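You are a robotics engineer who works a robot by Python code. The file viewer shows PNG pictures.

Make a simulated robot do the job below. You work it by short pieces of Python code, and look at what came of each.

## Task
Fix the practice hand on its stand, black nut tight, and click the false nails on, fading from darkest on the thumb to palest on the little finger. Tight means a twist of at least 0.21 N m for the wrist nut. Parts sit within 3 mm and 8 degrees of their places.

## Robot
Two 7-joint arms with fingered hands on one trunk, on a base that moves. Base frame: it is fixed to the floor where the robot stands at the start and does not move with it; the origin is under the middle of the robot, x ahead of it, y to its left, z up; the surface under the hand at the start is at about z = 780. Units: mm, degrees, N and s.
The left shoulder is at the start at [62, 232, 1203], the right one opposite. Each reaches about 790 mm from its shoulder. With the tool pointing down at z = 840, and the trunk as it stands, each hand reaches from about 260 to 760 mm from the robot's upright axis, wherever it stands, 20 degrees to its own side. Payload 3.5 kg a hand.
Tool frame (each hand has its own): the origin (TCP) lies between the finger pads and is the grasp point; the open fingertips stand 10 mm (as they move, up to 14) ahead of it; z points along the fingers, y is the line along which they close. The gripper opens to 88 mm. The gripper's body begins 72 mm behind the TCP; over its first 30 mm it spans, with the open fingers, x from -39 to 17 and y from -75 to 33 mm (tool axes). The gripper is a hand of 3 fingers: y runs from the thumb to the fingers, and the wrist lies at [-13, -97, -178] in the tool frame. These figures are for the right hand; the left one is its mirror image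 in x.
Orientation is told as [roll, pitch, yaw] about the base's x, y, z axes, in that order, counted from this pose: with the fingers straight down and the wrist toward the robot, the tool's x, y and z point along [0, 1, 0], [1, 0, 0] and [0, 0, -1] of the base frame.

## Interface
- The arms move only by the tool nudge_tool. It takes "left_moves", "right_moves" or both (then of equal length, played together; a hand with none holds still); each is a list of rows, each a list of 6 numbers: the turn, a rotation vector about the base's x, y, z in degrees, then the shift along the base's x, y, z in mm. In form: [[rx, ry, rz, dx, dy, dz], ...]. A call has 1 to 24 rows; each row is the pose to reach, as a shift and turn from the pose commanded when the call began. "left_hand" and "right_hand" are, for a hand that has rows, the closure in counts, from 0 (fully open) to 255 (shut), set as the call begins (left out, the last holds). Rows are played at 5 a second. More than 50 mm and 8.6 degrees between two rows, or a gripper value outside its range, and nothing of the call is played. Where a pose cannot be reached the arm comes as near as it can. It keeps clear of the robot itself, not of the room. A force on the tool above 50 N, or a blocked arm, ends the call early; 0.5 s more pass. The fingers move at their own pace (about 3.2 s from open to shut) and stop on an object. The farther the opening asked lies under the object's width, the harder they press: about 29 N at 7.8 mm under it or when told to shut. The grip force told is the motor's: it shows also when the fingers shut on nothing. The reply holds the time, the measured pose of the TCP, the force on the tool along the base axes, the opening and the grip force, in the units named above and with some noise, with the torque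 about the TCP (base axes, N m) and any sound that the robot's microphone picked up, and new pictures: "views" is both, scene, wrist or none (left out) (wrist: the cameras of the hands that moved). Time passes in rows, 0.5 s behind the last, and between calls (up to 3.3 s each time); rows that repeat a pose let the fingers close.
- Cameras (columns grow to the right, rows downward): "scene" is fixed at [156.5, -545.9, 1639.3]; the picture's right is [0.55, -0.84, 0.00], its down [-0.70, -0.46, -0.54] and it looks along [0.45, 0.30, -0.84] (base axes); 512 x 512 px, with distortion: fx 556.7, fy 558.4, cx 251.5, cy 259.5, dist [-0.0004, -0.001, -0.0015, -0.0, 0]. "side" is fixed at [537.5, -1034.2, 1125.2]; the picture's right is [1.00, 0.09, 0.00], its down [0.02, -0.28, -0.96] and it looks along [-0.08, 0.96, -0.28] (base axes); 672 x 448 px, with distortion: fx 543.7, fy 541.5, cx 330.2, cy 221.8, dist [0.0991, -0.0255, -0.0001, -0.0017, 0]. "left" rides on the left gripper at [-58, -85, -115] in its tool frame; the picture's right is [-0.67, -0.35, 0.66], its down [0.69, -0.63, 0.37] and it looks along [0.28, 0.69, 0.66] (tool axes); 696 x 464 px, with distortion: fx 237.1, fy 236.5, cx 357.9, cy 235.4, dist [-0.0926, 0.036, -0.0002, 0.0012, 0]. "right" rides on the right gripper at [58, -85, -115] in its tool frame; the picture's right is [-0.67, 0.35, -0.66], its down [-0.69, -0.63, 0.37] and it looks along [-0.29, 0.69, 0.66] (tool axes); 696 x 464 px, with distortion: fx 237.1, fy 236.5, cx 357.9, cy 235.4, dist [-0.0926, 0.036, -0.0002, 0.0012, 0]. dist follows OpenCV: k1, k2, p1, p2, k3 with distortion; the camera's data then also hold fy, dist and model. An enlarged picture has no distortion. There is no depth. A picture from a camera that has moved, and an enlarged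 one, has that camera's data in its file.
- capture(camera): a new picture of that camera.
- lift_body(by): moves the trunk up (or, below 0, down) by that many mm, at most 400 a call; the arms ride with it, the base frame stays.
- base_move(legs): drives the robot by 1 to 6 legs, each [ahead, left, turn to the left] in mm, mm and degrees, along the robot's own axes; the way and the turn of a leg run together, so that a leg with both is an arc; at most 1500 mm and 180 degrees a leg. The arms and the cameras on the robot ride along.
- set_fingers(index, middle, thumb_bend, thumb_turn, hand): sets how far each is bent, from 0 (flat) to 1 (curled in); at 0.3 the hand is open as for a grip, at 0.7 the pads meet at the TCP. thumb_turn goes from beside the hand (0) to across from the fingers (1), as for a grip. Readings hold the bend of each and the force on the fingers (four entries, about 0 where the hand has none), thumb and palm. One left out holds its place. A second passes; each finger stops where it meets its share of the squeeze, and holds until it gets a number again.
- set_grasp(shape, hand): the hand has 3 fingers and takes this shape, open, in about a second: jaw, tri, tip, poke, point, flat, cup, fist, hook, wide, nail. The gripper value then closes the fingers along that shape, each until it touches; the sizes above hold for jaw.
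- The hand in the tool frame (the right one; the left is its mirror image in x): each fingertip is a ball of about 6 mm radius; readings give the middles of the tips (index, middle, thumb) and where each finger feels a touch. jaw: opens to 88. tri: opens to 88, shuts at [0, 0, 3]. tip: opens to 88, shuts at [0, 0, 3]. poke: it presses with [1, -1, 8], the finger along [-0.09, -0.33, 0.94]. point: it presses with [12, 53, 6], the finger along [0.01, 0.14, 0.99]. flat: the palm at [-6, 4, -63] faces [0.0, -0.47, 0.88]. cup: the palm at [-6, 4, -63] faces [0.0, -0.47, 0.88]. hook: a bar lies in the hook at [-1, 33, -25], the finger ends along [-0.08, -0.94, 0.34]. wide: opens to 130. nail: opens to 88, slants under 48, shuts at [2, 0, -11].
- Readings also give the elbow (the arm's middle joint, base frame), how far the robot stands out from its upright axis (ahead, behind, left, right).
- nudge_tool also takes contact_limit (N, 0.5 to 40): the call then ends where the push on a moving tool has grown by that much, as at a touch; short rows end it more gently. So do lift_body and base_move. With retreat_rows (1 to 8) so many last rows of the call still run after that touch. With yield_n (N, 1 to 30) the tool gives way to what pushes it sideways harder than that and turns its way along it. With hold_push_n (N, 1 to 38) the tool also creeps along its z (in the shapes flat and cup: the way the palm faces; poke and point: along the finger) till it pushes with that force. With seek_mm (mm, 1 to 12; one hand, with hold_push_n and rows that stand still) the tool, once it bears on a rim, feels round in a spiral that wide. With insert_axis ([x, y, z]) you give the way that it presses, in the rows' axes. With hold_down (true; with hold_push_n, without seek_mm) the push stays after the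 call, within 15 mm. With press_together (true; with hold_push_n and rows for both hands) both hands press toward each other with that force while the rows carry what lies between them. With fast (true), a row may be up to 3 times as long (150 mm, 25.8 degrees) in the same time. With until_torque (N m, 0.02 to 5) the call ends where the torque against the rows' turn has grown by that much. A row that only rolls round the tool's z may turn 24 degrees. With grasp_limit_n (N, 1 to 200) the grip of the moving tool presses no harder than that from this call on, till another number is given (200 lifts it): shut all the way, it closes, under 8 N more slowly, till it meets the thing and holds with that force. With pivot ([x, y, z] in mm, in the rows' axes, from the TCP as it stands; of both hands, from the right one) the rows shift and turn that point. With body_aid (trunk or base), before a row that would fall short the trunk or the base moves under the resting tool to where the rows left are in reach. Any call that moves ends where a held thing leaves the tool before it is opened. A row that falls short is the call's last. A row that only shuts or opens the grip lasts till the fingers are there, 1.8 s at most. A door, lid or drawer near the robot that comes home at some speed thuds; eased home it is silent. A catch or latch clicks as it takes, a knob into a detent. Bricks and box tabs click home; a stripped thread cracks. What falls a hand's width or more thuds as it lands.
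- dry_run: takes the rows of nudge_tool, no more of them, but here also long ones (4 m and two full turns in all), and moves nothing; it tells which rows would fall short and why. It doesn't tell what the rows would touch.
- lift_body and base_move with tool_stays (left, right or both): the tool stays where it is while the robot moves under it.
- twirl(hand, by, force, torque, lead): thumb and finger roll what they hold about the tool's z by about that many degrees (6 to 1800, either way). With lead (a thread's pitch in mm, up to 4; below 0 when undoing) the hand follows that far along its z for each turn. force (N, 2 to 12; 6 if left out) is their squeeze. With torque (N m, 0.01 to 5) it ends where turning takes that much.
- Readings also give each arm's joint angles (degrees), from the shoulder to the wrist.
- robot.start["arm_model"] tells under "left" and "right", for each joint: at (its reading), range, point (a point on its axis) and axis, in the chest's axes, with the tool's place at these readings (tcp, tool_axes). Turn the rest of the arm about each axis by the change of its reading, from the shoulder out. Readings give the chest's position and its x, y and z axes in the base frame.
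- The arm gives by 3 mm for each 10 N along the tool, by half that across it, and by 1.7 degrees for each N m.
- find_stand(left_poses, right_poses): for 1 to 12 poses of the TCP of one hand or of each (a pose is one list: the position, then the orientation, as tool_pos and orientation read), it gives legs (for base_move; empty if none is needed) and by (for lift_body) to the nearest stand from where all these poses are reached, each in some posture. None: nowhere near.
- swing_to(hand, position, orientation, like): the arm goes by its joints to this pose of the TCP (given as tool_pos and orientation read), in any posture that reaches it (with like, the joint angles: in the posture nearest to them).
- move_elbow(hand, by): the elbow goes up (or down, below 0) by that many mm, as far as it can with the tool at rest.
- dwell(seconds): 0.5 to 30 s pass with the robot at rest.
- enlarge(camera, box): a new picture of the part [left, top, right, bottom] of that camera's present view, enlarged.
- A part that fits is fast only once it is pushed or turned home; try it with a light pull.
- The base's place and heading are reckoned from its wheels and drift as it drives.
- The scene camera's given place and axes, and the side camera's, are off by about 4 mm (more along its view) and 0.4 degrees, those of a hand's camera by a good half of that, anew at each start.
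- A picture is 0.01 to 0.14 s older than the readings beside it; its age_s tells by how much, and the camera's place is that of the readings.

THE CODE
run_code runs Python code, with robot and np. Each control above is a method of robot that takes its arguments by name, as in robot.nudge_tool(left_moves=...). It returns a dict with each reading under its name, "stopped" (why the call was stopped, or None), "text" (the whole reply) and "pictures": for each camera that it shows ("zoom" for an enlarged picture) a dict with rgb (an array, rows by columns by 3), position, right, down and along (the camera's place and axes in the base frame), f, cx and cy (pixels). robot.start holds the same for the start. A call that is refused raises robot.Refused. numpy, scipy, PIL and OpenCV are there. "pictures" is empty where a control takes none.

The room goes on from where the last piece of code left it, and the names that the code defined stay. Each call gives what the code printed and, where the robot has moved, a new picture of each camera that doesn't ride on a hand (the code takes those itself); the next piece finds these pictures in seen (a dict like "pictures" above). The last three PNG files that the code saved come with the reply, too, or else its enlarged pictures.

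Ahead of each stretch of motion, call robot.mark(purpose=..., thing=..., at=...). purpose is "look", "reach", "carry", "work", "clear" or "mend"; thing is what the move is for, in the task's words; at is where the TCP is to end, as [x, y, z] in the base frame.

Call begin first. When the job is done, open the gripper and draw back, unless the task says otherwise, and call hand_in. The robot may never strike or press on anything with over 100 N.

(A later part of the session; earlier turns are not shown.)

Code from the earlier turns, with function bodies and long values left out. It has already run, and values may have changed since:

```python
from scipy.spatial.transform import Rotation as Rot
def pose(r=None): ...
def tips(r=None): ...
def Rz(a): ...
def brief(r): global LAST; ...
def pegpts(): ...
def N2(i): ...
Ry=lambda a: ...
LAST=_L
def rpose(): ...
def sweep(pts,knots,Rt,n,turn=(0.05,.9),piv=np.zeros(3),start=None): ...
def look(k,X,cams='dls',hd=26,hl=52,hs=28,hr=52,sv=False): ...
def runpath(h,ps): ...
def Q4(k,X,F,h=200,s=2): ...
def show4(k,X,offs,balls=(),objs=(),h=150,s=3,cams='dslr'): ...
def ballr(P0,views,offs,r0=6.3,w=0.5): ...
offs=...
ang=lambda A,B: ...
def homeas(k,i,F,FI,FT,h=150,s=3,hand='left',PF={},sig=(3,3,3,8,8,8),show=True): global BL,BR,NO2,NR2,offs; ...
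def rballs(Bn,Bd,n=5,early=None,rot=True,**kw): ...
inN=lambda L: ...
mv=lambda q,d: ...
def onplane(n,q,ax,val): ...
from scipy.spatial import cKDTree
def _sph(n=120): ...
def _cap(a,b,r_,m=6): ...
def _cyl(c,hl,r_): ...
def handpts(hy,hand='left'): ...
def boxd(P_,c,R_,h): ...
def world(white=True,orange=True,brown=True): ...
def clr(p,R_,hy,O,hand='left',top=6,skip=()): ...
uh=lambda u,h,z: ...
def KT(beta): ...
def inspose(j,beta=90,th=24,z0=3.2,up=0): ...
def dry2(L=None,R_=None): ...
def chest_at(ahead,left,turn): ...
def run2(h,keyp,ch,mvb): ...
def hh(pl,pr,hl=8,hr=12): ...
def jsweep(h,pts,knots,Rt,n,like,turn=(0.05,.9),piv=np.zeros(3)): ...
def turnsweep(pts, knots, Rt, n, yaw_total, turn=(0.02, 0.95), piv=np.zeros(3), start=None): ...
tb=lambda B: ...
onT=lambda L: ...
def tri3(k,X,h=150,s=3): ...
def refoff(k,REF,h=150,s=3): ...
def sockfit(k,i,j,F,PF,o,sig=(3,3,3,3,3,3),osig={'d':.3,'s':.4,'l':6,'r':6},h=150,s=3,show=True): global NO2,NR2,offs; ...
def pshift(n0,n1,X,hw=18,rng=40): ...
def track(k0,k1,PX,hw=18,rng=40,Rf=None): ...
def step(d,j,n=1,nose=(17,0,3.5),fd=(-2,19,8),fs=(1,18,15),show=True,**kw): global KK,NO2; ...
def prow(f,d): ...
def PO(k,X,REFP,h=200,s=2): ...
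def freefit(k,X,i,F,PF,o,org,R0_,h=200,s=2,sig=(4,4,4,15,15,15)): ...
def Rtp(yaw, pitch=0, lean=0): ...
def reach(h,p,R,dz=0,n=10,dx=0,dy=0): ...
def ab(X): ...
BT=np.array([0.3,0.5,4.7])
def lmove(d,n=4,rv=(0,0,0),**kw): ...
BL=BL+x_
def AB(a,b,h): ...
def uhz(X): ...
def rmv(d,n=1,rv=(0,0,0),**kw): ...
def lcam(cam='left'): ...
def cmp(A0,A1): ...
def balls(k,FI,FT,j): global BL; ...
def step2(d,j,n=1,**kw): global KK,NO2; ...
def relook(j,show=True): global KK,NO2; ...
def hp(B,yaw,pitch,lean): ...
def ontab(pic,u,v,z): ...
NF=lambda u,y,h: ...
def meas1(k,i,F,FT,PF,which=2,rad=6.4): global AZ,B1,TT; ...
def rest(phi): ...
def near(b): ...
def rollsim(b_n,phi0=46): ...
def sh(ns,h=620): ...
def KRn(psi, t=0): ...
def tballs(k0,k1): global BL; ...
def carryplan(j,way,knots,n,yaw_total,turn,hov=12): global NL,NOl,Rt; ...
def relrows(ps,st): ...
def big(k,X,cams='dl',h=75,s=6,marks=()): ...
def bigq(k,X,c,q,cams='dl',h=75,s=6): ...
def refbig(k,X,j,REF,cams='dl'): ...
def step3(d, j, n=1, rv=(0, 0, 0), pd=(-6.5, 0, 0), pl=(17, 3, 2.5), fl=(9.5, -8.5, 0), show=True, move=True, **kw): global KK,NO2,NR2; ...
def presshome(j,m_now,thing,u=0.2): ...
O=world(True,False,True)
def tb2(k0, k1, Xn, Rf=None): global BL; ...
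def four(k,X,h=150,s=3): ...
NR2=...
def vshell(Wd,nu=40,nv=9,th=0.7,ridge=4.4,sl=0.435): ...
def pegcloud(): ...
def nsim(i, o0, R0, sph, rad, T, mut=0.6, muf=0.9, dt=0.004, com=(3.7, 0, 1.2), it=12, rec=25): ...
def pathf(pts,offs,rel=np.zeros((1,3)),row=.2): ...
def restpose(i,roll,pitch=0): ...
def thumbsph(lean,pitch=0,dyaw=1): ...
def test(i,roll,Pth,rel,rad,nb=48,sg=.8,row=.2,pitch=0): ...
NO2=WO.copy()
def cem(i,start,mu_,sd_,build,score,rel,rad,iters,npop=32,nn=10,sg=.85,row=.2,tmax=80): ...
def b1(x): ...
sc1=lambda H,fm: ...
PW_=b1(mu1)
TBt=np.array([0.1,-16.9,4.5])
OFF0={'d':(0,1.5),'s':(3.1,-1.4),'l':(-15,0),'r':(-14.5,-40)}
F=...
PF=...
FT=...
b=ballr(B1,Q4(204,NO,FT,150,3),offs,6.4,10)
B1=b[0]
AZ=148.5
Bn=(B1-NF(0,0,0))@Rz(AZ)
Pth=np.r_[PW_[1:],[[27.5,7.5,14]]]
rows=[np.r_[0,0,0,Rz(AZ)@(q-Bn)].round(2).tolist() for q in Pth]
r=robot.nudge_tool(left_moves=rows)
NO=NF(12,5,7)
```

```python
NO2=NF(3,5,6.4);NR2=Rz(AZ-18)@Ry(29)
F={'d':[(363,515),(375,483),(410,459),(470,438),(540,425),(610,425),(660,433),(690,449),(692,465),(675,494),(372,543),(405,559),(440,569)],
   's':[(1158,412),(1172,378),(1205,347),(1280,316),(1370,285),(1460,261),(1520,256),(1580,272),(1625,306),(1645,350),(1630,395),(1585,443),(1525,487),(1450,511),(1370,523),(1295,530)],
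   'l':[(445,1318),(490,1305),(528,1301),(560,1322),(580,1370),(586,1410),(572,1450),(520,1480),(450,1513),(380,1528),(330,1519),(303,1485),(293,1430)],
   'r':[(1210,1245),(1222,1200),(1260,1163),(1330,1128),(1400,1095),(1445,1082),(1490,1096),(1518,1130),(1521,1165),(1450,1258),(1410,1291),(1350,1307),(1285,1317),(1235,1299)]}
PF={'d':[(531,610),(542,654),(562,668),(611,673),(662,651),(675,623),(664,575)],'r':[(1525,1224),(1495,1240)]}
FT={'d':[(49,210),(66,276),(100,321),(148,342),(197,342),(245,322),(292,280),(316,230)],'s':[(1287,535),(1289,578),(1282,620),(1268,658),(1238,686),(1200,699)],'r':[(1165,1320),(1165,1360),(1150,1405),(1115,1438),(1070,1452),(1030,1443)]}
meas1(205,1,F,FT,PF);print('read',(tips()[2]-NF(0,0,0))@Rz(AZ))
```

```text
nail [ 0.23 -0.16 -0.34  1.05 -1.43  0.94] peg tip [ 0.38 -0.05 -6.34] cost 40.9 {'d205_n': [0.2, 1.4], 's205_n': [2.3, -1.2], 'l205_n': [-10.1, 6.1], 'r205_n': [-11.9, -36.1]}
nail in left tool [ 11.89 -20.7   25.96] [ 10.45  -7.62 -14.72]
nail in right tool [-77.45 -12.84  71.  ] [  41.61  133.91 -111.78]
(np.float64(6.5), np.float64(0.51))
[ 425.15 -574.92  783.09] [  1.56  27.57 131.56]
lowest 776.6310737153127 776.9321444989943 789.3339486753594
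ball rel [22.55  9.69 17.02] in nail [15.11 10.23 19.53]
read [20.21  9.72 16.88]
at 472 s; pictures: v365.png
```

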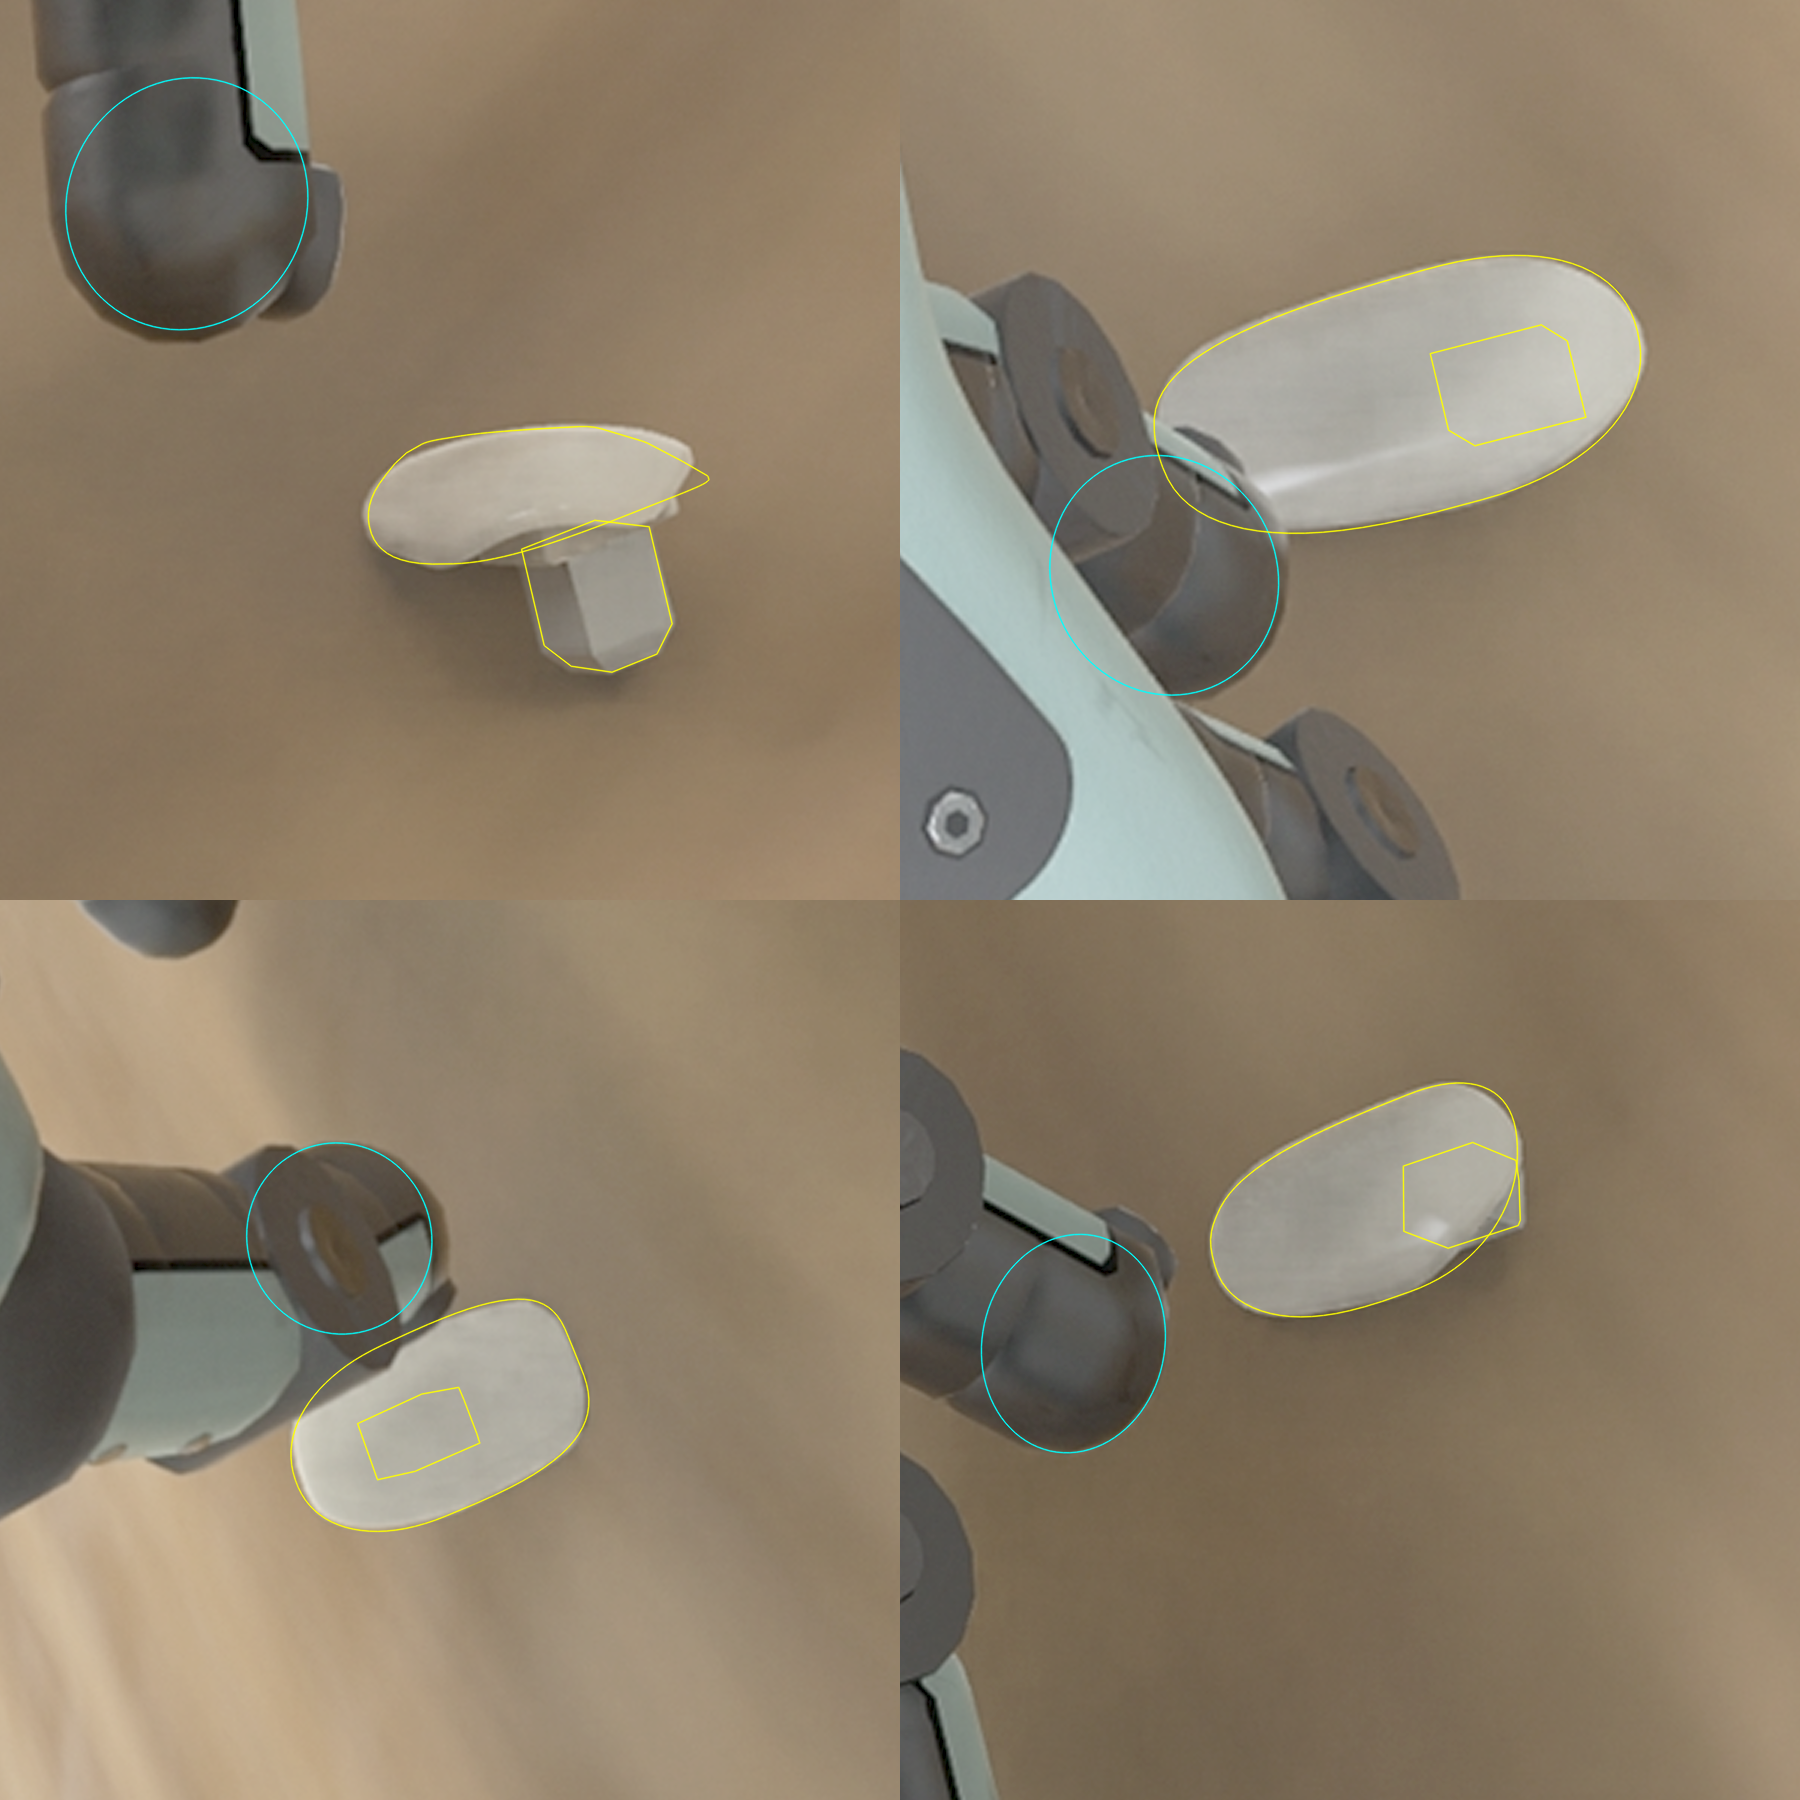

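```python
TT=776.8;p,R=pose(LAST);print('thumb in tool',(B1-p)@R)
err=B1-(p+R@TBt)            # seen minus read
Rk=Rtp(AZ+90.5-360,-1.0,-46)
ps=sweep([NF(19,6,18)-err,NF(10,-0.3,15.5)-err,NF(1,-0.3,12)-err],[0,.42,.72,1],Rk,8,turn=(0,.75),piv=BT,start=(p,R))
nn=NO2+N2(1)@NR2.T
for p_,R_ in ps:
    hp_=np.concatenate(list(handpts(17).values()))@R_.T+p_+err;print(cKDTree(nn).query(hp_)[0].min().round(1),clr(p_+err,R_,17,O,top=2))
print(hh(ps,[rpose()]*len(ps),17,9));print(runpath('left',ps),max(ang(a[1],b[1]) for a,b in zip([(p,R)]+ps,ps)))
r=robot.nudge_tool(left_moves=relrows(ps,(p,R)));brief(r)
NO=NF(2,0,8);look(206,NO,'dlsr',hd=34,hs=28,hl=70,hr=50);four(206,NO)
```

```text
thumb in tool [ -2.57 -18.97   4.37]
9.2 [(7.4, 'tnail', 'table'), (8.5, 'inail', 'table')]
10.9 [(7.9, 'tnail', 'table'), (9.2, 'inail', 'table')]
12.4 [(8.0, 'tnail', 'table'), (9.6, 'inail', 'table')]
12.4 [(7.8, 'tnail', 'table'), (9.5, 'inail', 'table')]
10.5 [(6.2, 'tnail', 'table'), (7.9, 'inail', 'table')]
7.1 [(4.7, 'tnail', 'table'), (6.3, 'inail', 'table')]
5.4 [(3.2, 'tnail', 'table'), (4.8, 'inail', 'table')]
5.3 [(2.3, 'tnail', 'table'), (3.9, 'inail', 'table')]
[61, 61, 60, 59, 57, 55, 51, 50]
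err 0 minmg 35 endmg 36 zw 924 q [  68.   13. -102.   68.   26.    3.  -14.] elb [ 401. -187. 1093.] wr [ 417. -419.  924.] 4.514299788234561
t: 474.5 | tool_pos: [423.5, -572.7, 792.8] | orientation: [46.1, -1.2, -137.8] | wrist_force: [0.3, -0.4, 0.3] | ft_torque: [0.01, -0.02, -0.03] | finger_gap: 21.6 | gripper_force: 0.3 | finger forces: [0.1, 0.0, 0.0, 0.0, 0.0, 0.0] | fingertips: [[0.0, 15.7, 3.3], [7.4, -3.0, -39.4], [-0.7, -17.4, 2.2]] | joint angles: [67.9, 13.7, -101.5, 69.1, 26.7, 2.2, -15.3]
at 474 s; pictures: scene, side, v366.png
```

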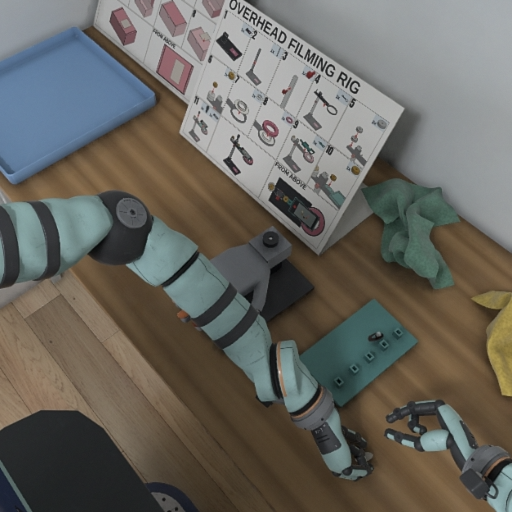

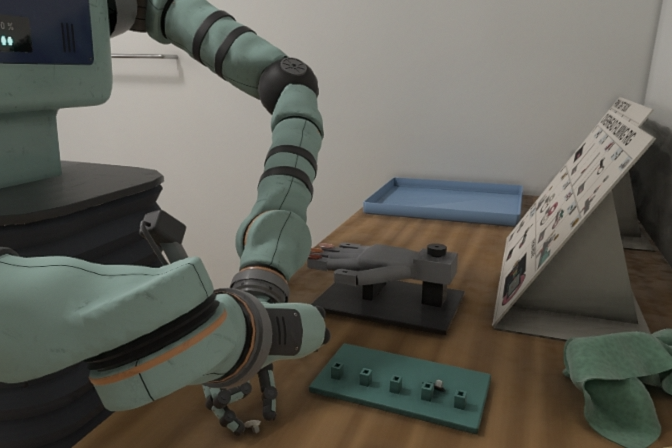

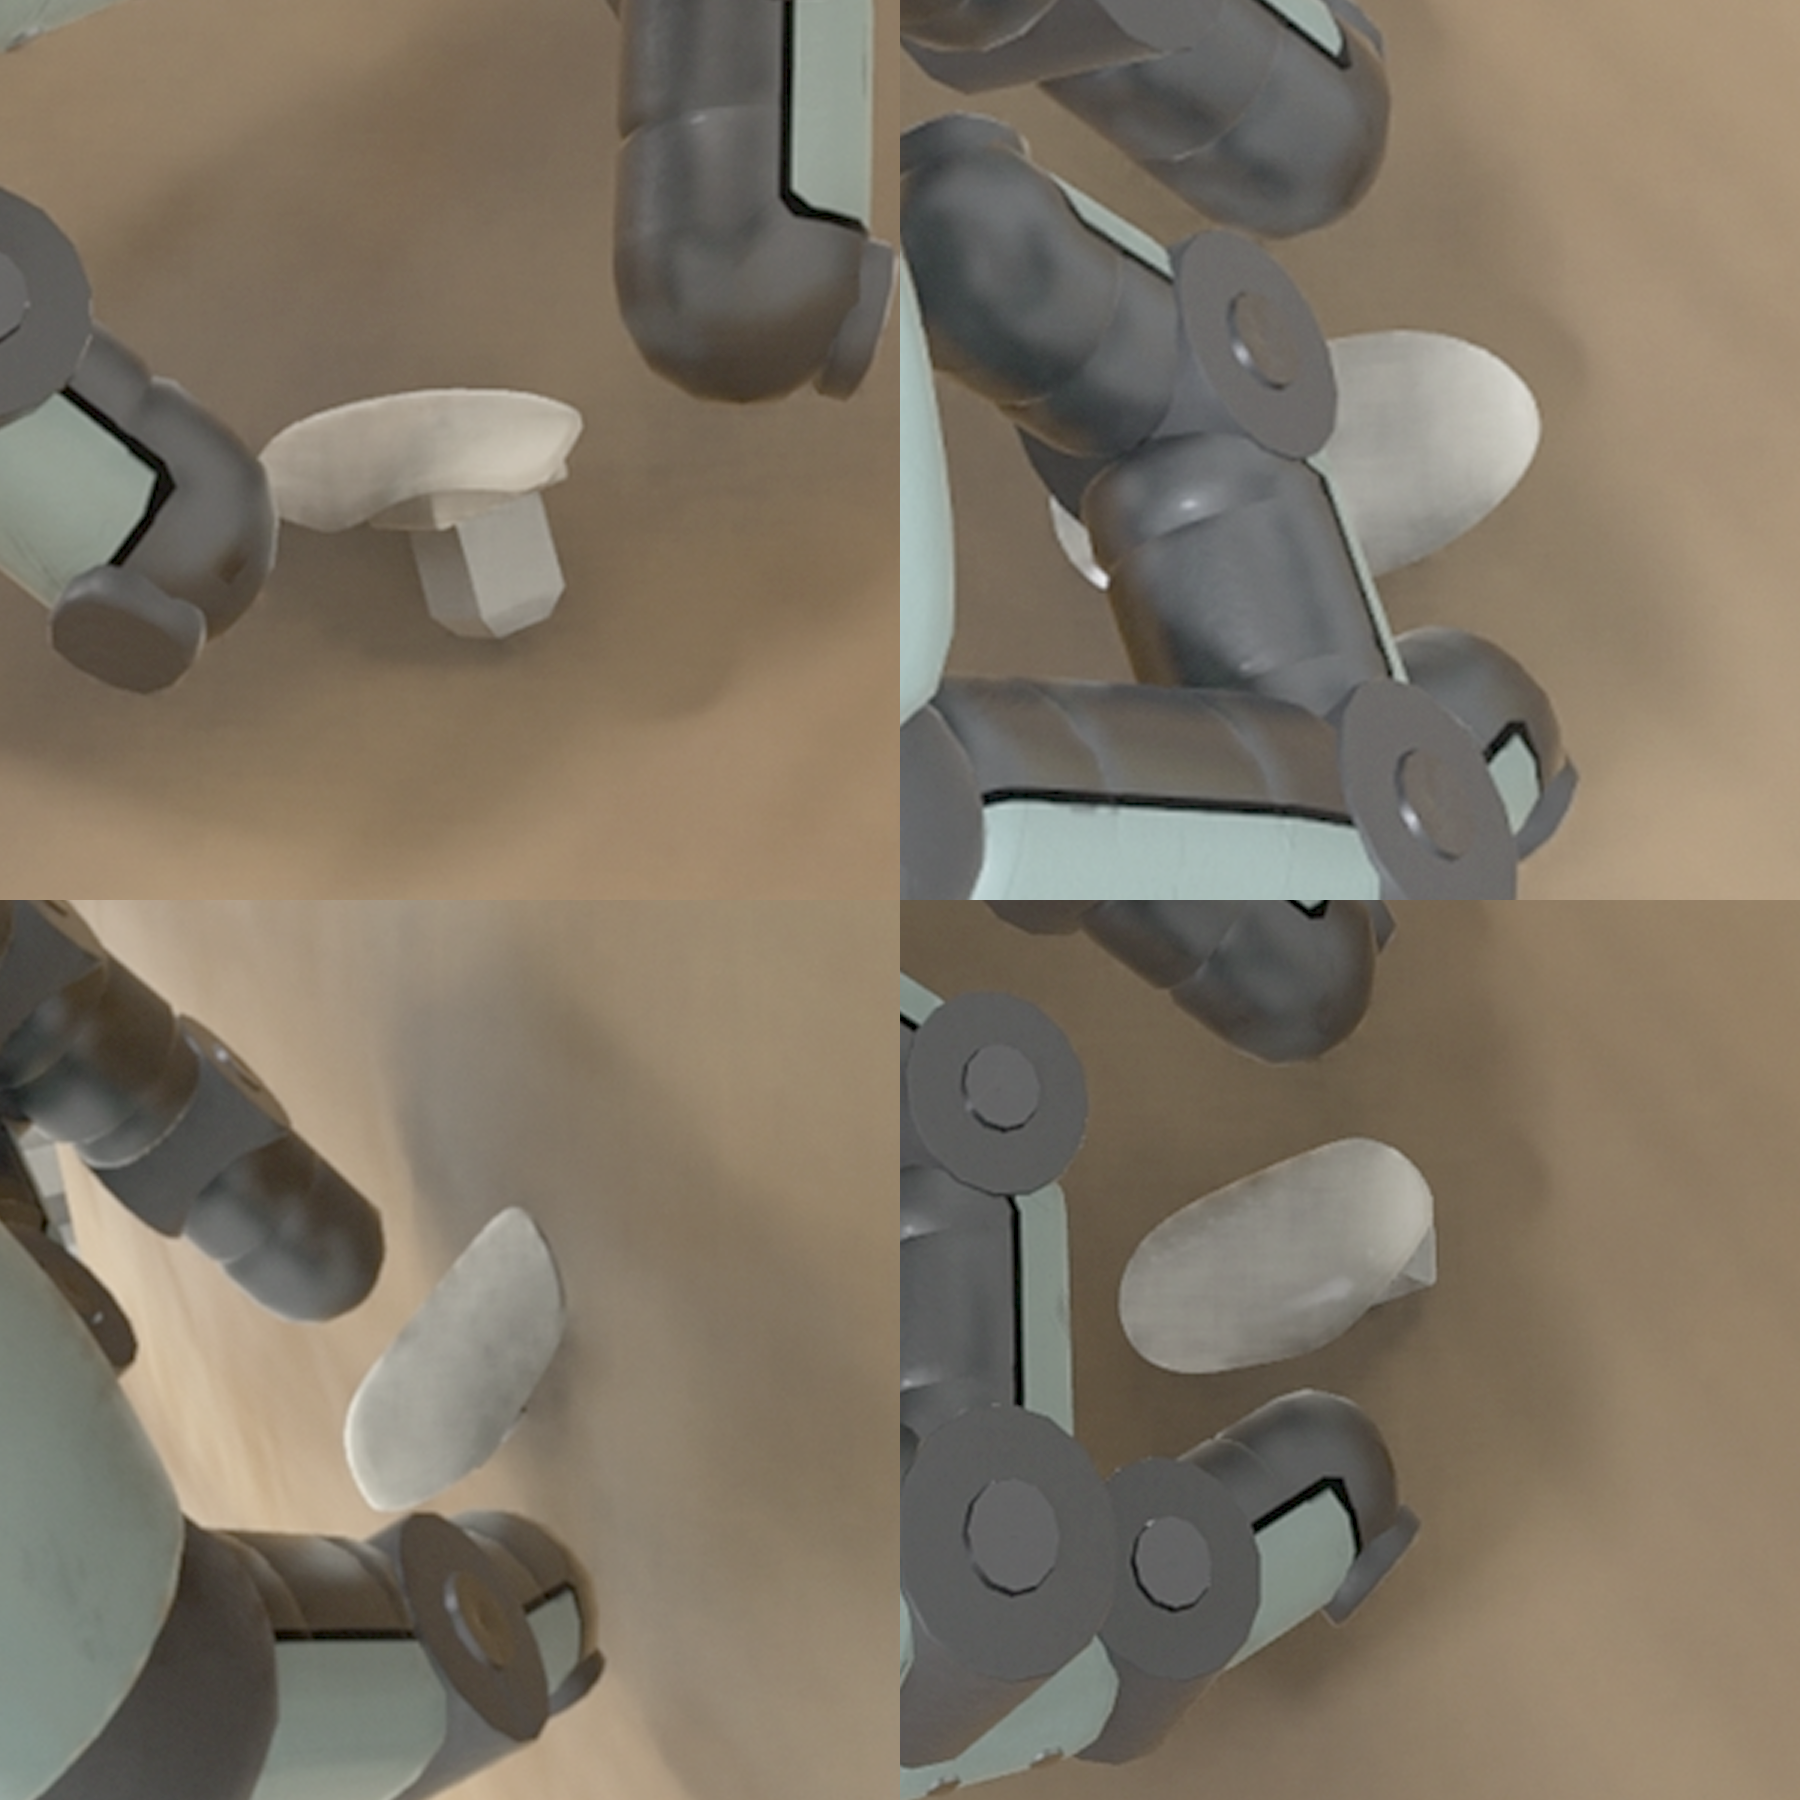

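```python
F={'d':[(268,445),(300,420),(360,400),(430,389),(500,388),(550,396),(580,412),(582,427),(566,455),(295,522),(330,531)],
   's':[(1335,339),(1400,331),(1470,344),(1520,381),(1540,425),(1525,470),(1480,518),(1420,562),(1380,576),(1052,510),(1065,555),(1100,588)],
   'l':[(512,1206),(480,1235),(440,1290),(400,1345),(358,1400),(345,1440),(355,1478),(378,1508),(410,1503),(450,1481),(500,1443),(540,1380),(562,1335),(560,1280),(543,1235)],
   'r':[(1119,1303),(1131,1256),(1170,1219),(1240,1183),(1310,1151),(1355,1138),(1400,1152),(1428,1186),(1432,1221),(1360,1315),(1320,1347),(1260,1363),(1195,1374),(1145,1356)]}
PF={'d':[(421,572),(432,616),(452,631),(501,637),(552,614),(565,586),(554,538)],'r':[(1436,1281),(1405,1296)]}
FT={'d':[(614,270),(625,325),(655,372),(700,398),(750,402),(800,388),(835,345),(858,295)],'s':[(1385,55),(1391,100),(1380,160),(1352,205),(1315,230),(1275,238),(1235,228)],'r':[(1375,970),(1365,1012),(1335,1048),(1295,1062),(1262,1060)],'l':[(480,1511),(525,1515),(560,1540),(588,1580),(598,1625)]}
FI={'d':[(255,455),(275,490),(278,535),(263,585),(235,623)],'s':[(1420,629),(1470,631),(1515,660),(1550,705),(1563,750)],'r':[(1280,1398),(1310,1389),(1350,1399),(1380,1435),(1395,1480)],'l':[(378,1215),(384,1255),(373,1293),(345,1317),(310,1320),(275,1308)]}
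homeas(206,1,F,FI,FT,PF=PF,sig=(1,1,1,1,1,2));print(NO2,Rot.from_matrix(NR2).as_euler('xyz',degrees=True),(BL-NF(0,0,0))@Rz(AZ))
```

```text
nail [-0.19  0.02  0.1  -0.26  0.3  -0.39] peg tip [-0.22 -0.   -5.9 ] cost 44.9 {'d206_n': [1.1, 1.1], 's206_n': [2.1, -0.3], 'l206_n': [-9.3, 15.5], 'r206_n': [-12.9, -36.5]}
(np.float64(5.82), np.float64(0.59)) (np.float64(6.42), np.float64(0.68)) 
balls in nail [[ -0.17  16.06   4.23]
 [  0.75 -17.27   5.56]] 
read [[ -4.5   15.47   3.33]
 [ -2.7  -17.58   4.47]]
balls in tool [[ -3.45  16.17   3.58]
 [ -3.24 -17.18   2.59]]
nail in left tool [-4.61  0.16  7.81] [  0.75 -18.22  -1.28]
nail in right tool [-77.35 -12.93  70.83] [  41.54  134.6  -111.62]
[ 425.22 -575.03  783.27] [  1.11  27.88 131.13] [[  2.1   15.96  10.56]
 [  2.97 -17.4   10.74]]
at 474 s; pictures: v367.png
```

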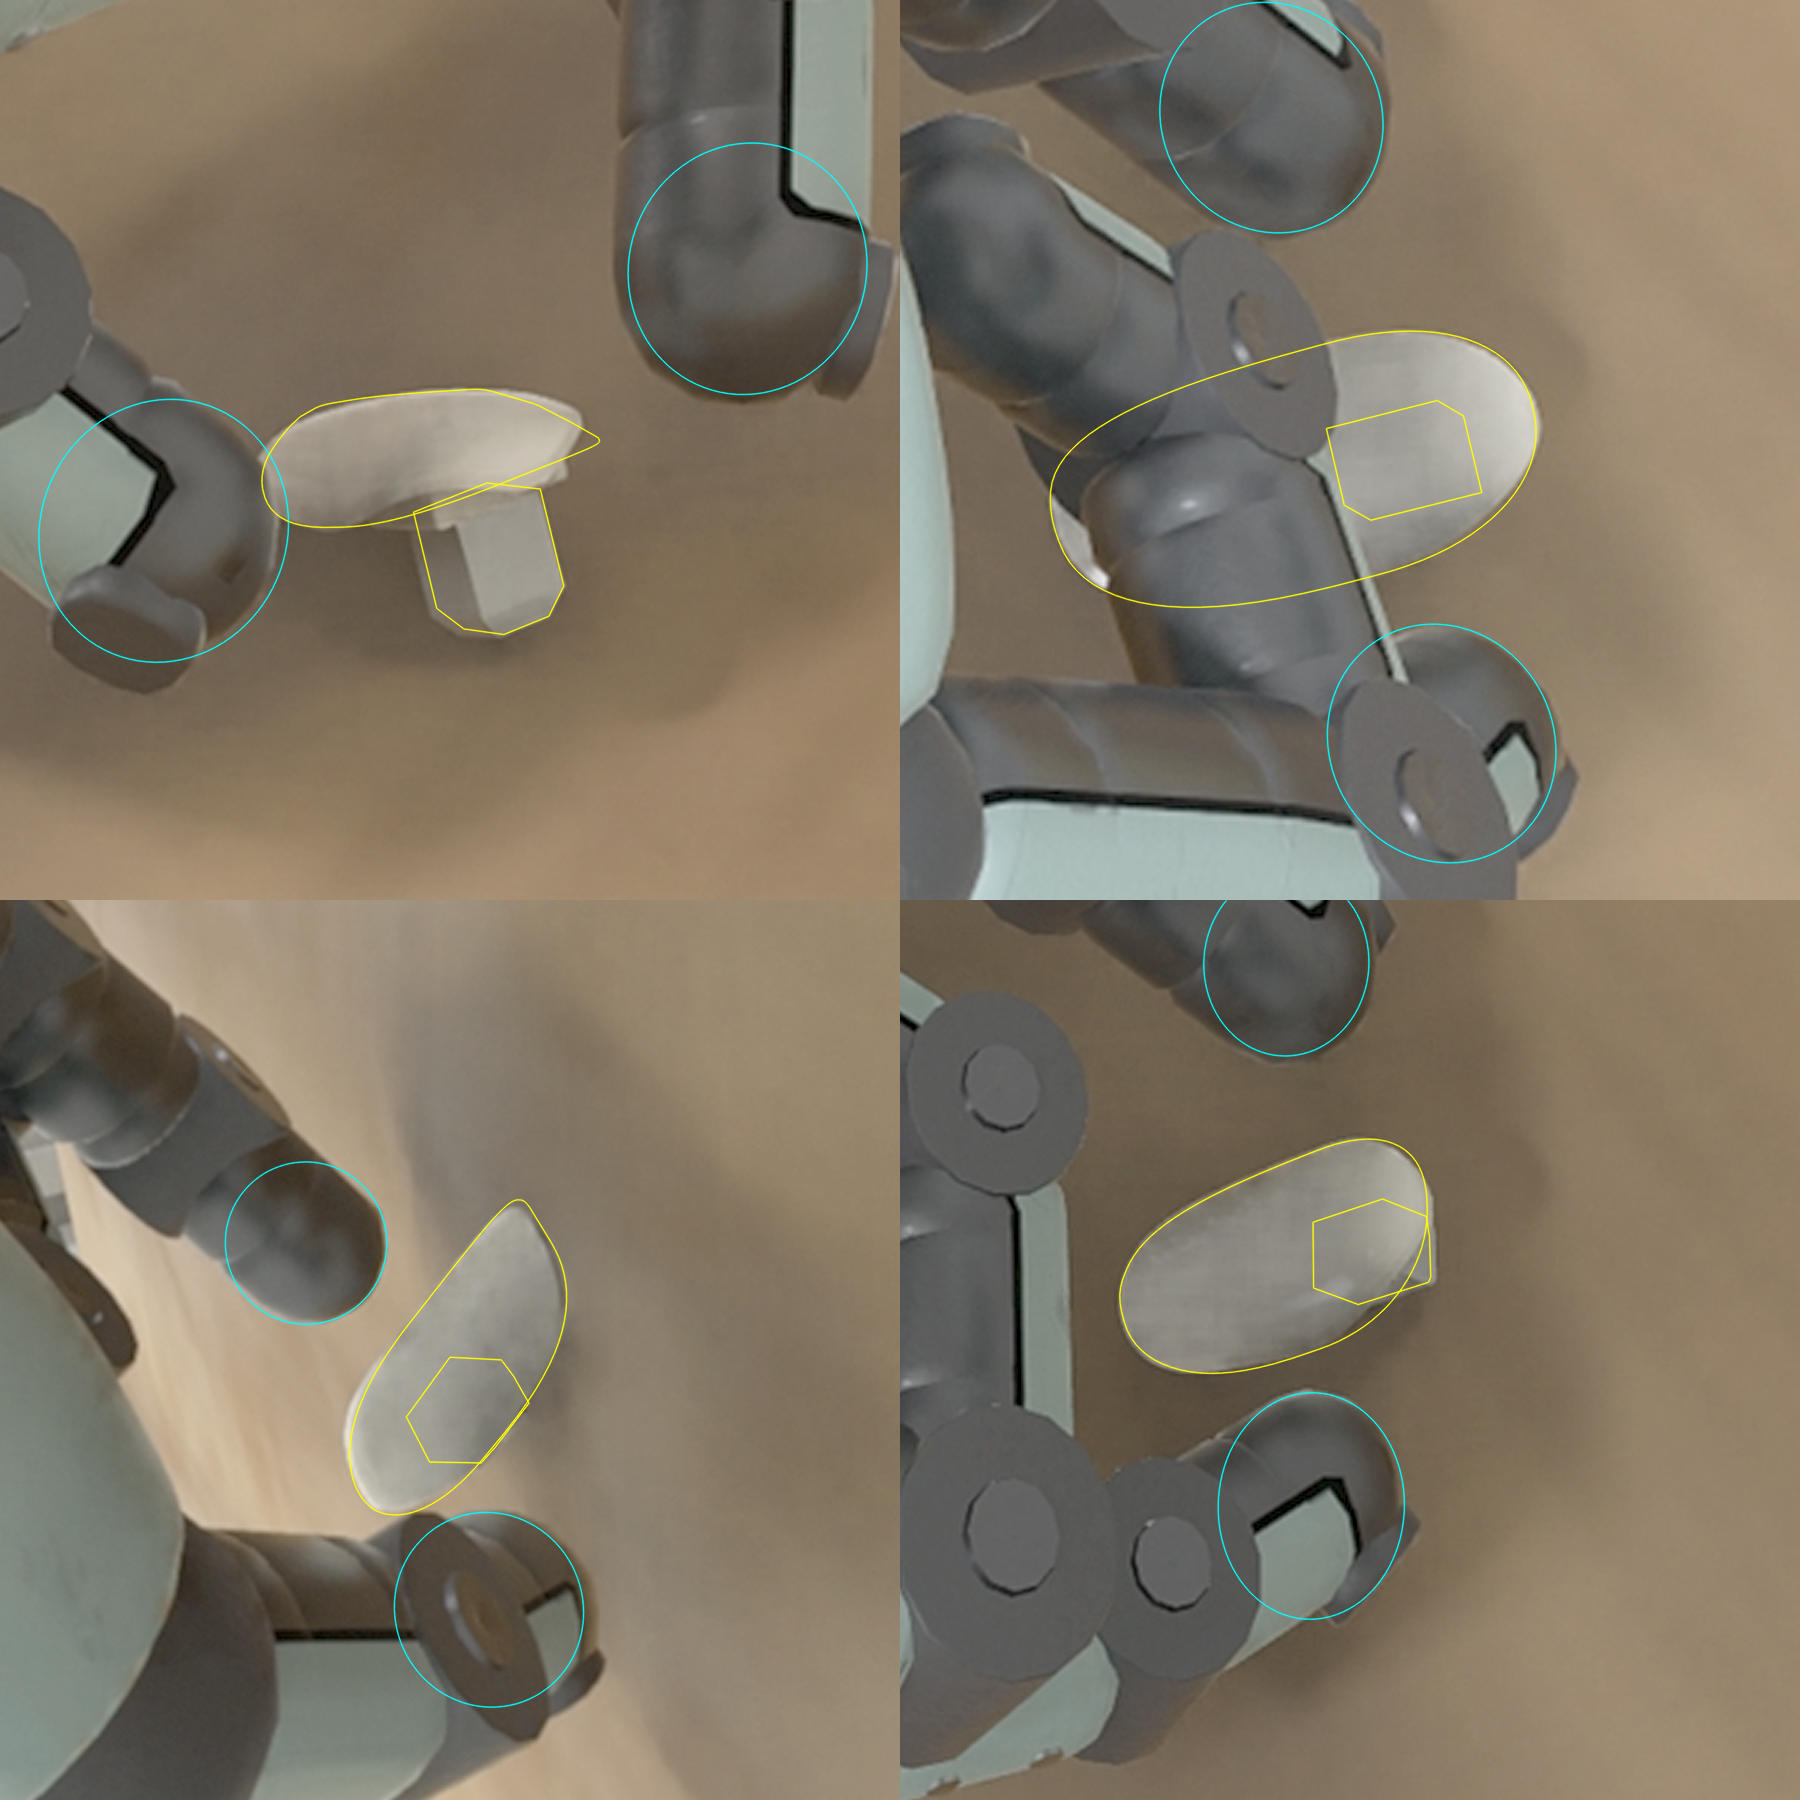

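```python
AZ=131.3;p,R=pose(LAST)
r=lmove(Rz(AZ)@np.array([-2.3,0,-1.1]),2,R@np.array([-1.8,0,0]),left_hand=208);
look(207,NO,'dlsr',hd=34,hs=28,hl=70,hr=50);four(207,NO)
```

```text
t: 475.3 | tool_pos: [425.1, -573.4, 791.2] | orientation: [46.0, -2.4, -139.1] | wrist_force: [-0.8, -0.3, 0.7] | ft_torque: [0.03, 0.02, -0.04] | finger_gap: 17.2 | gripper_force: 0.1 | finger forces: [0.0, 0.1, 0.0, 0.0, 0.1, 0.1] | fingertips: [[0.2, 13.8, 3.1], [7.4, -3.0, -39.4], [-0.4, -15.1, 2.2]] | joint angles: [68.8, 13.0, -103.3, 66.8, 26.1, 6.9, -15.3]
at 475 s; pictures: scene, side, v368.png
```

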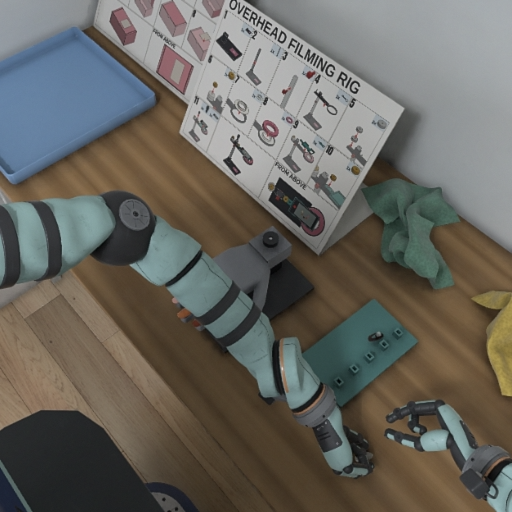

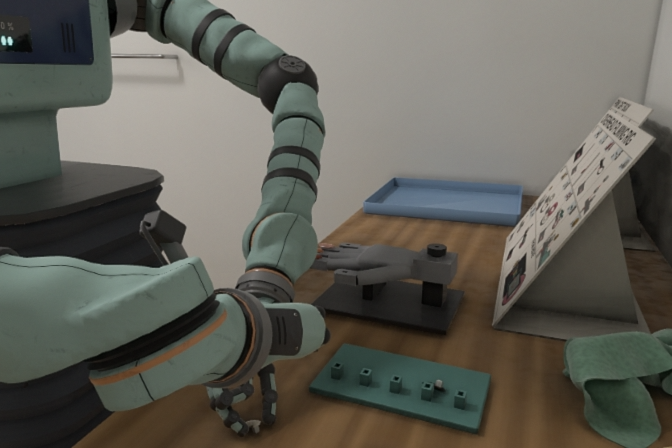

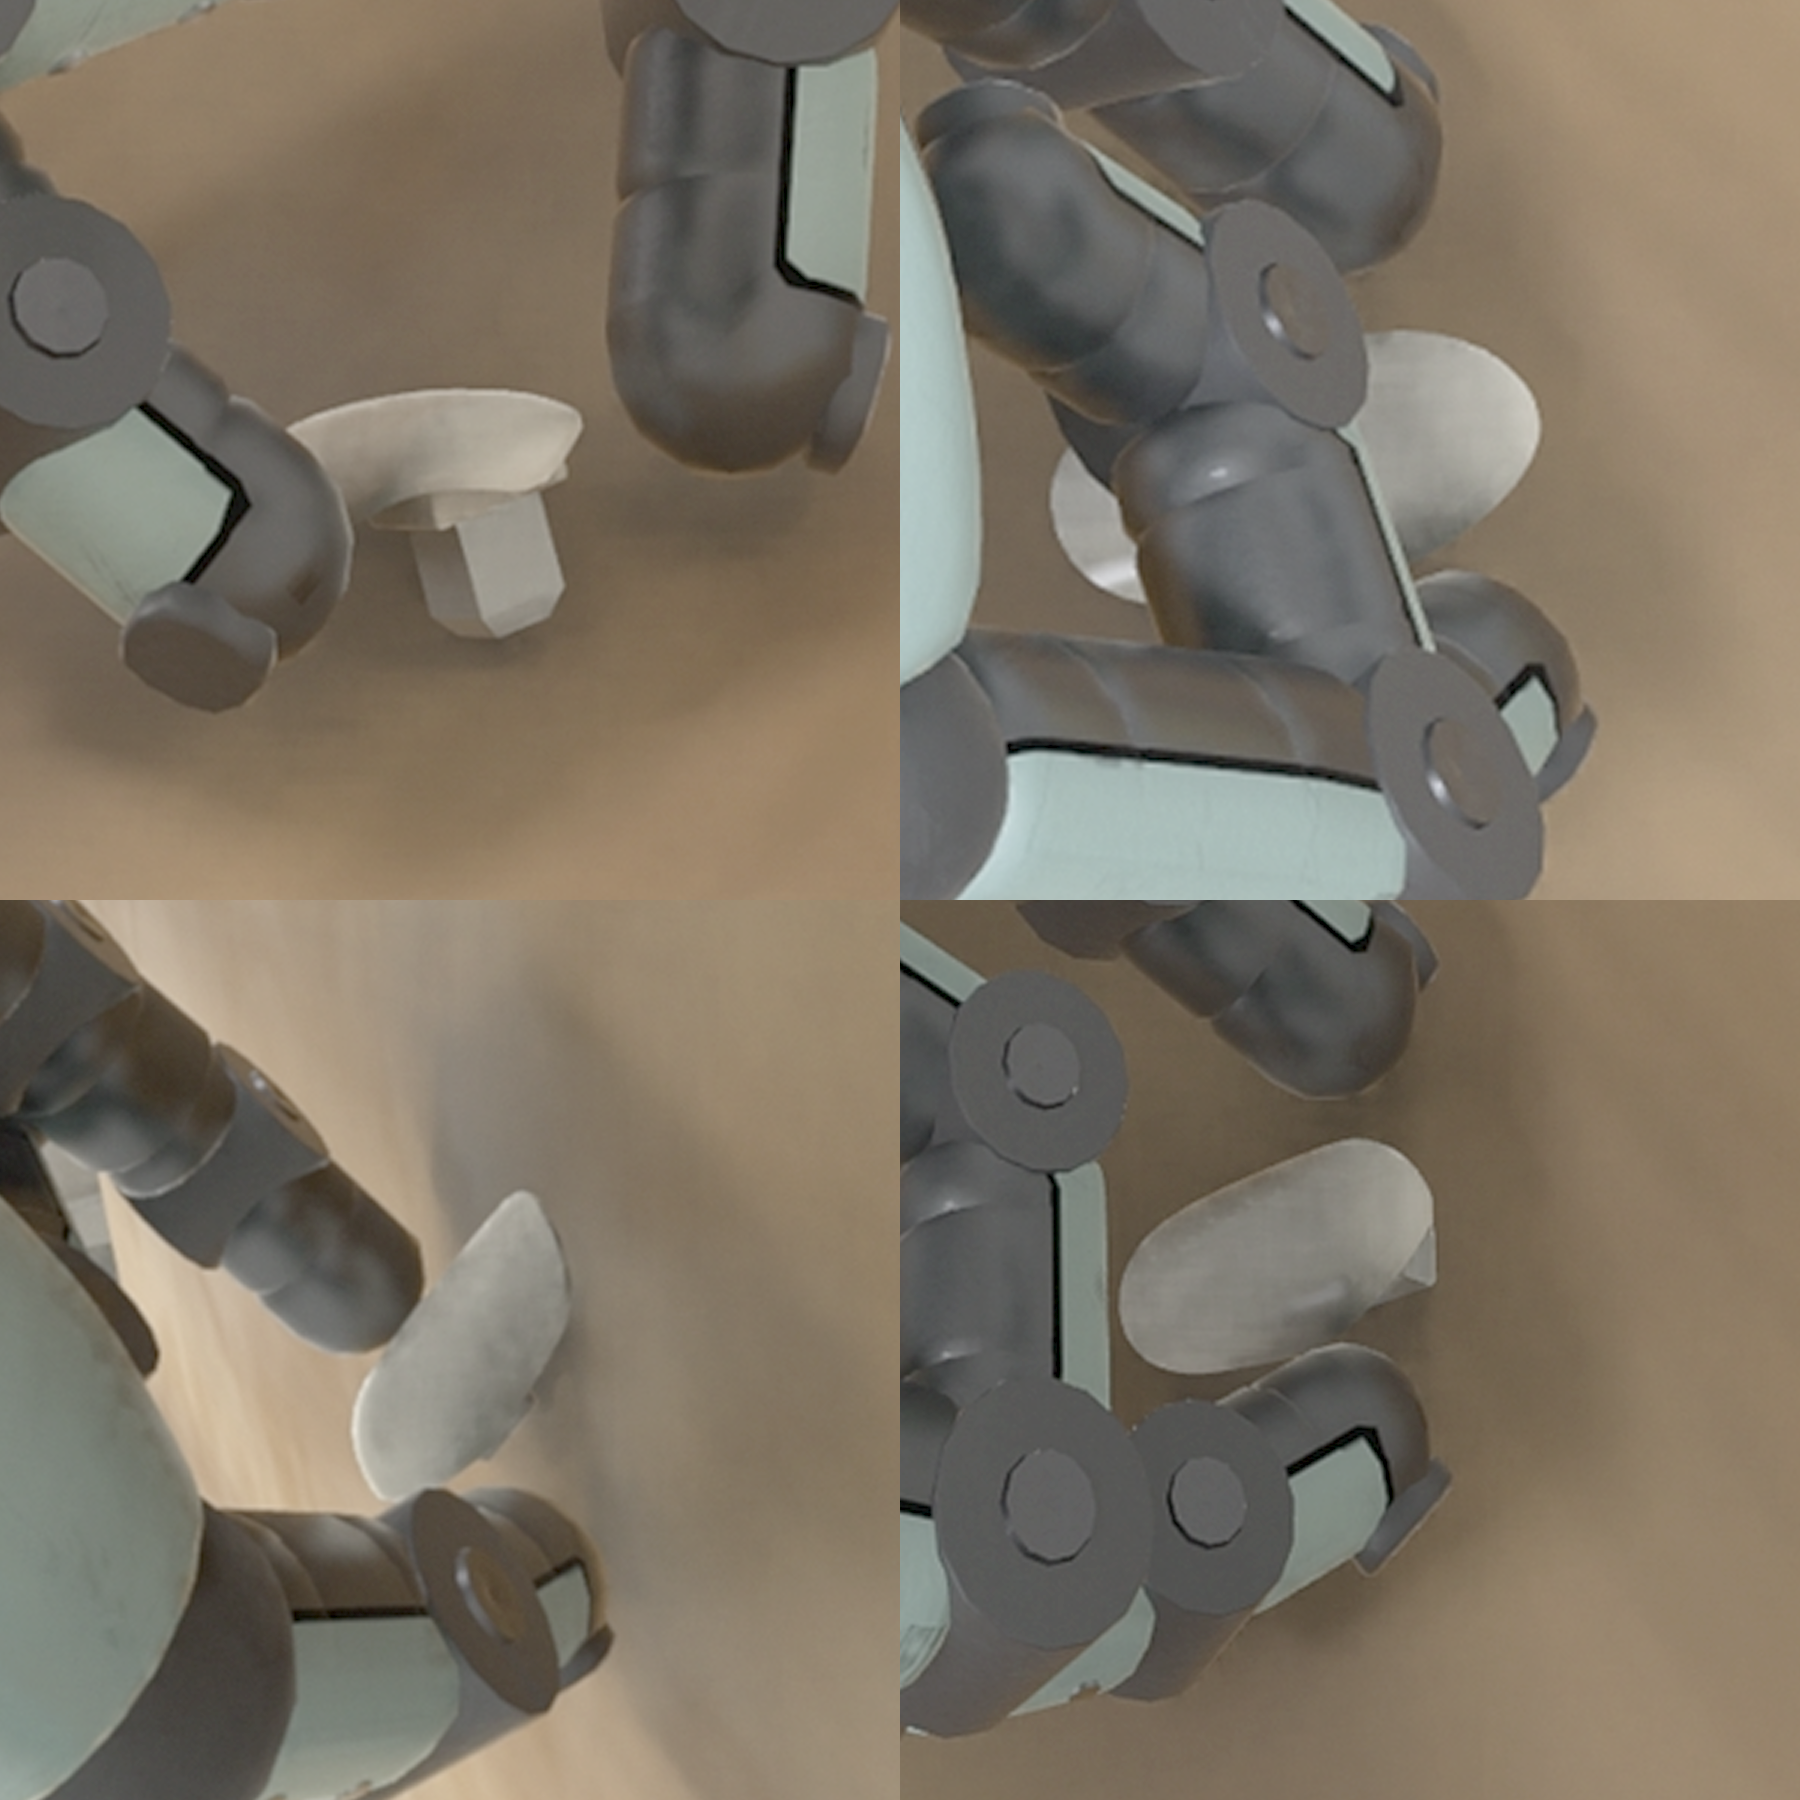

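```python
def tb3(k0,k1,cams='dsr'):
    global BL
    R=pose(LAST)[1]
    BL=np.array([b+track(k0,k1,{c:x for c,x in {'d':b+R@[0,s_*3,3],'s':b+R@[0,s_*3,3],'r':b+R@[0,-s_*3,3]}.items() if c in cams},hw=20,Rf=Rz(AZ)) for b,s_ in zip(BL,(1,-1))]);print('nail',(BL-NO2)@NR2,'\nNF',(BL-NF(0,0,0))@Rz(AZ))
NR2=Rz(AZ)@Ry(28)
tb3(206,207)
```

```text
[('d', [24.2, 6.0], 0.99), ('s', [5.9, -19.1], 0.91), ('r', [11.0, -17.1], 0.98)] shift [-1.97 -2.91 -1.13] res 0.52
[('d', [-2.9, 23.9], 0.98), ('s', [17.7, 12.2], 0.97), ('r', [0.2, 0.0], 0.97)] shift [-1.97  1.46 -1.59] res 10.46
nail [[ -1.35  13.06   2.64]
 [ -0.3  -15.93   2.87]] 
NF [[  0.05  13.06   9.44]
 [  1.08 -15.93   9.14]]
at 475 s; pictures: none, as the robot has not moved
```

```python
BL[1]-=Rz(AZ)@np.array([-1.97,1.46,-1.59]);R=pose(LAST)[1]
BL[1]+=track(206,207,{'d':BL[1]+R@[0,-3,3],'s':BL[1]+R@[0,-3,3]},hw=20,Rf=Rz(AZ))
print('nail',(BL-NO2)@NR2,'\nNF',(BL-NF(0,0,0))@Rz(AZ))
of={n.replace('206','207'):v for n,v in offs.items()}
show4(207,NO,of,BL,[NO2+N2(1)@NR2.T,NO2+pegpts()@NR2.T],150,3,cams='dsr')
```

```text
[('d', [-2.9, 23.9], 0.98), ('s', [17.7, 12.2], 0.97)] shift [-2.76  2.07 -1.7 ] res 0.88
nail [[ -1.35  13.06   2.64]
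 [ -0.94 -15.32   2.4 ]] 
NF [[  0.05  13.06   9.44]
 [  0.29 -15.32   9.03]]
at 475 s; pictures: v369.png
```

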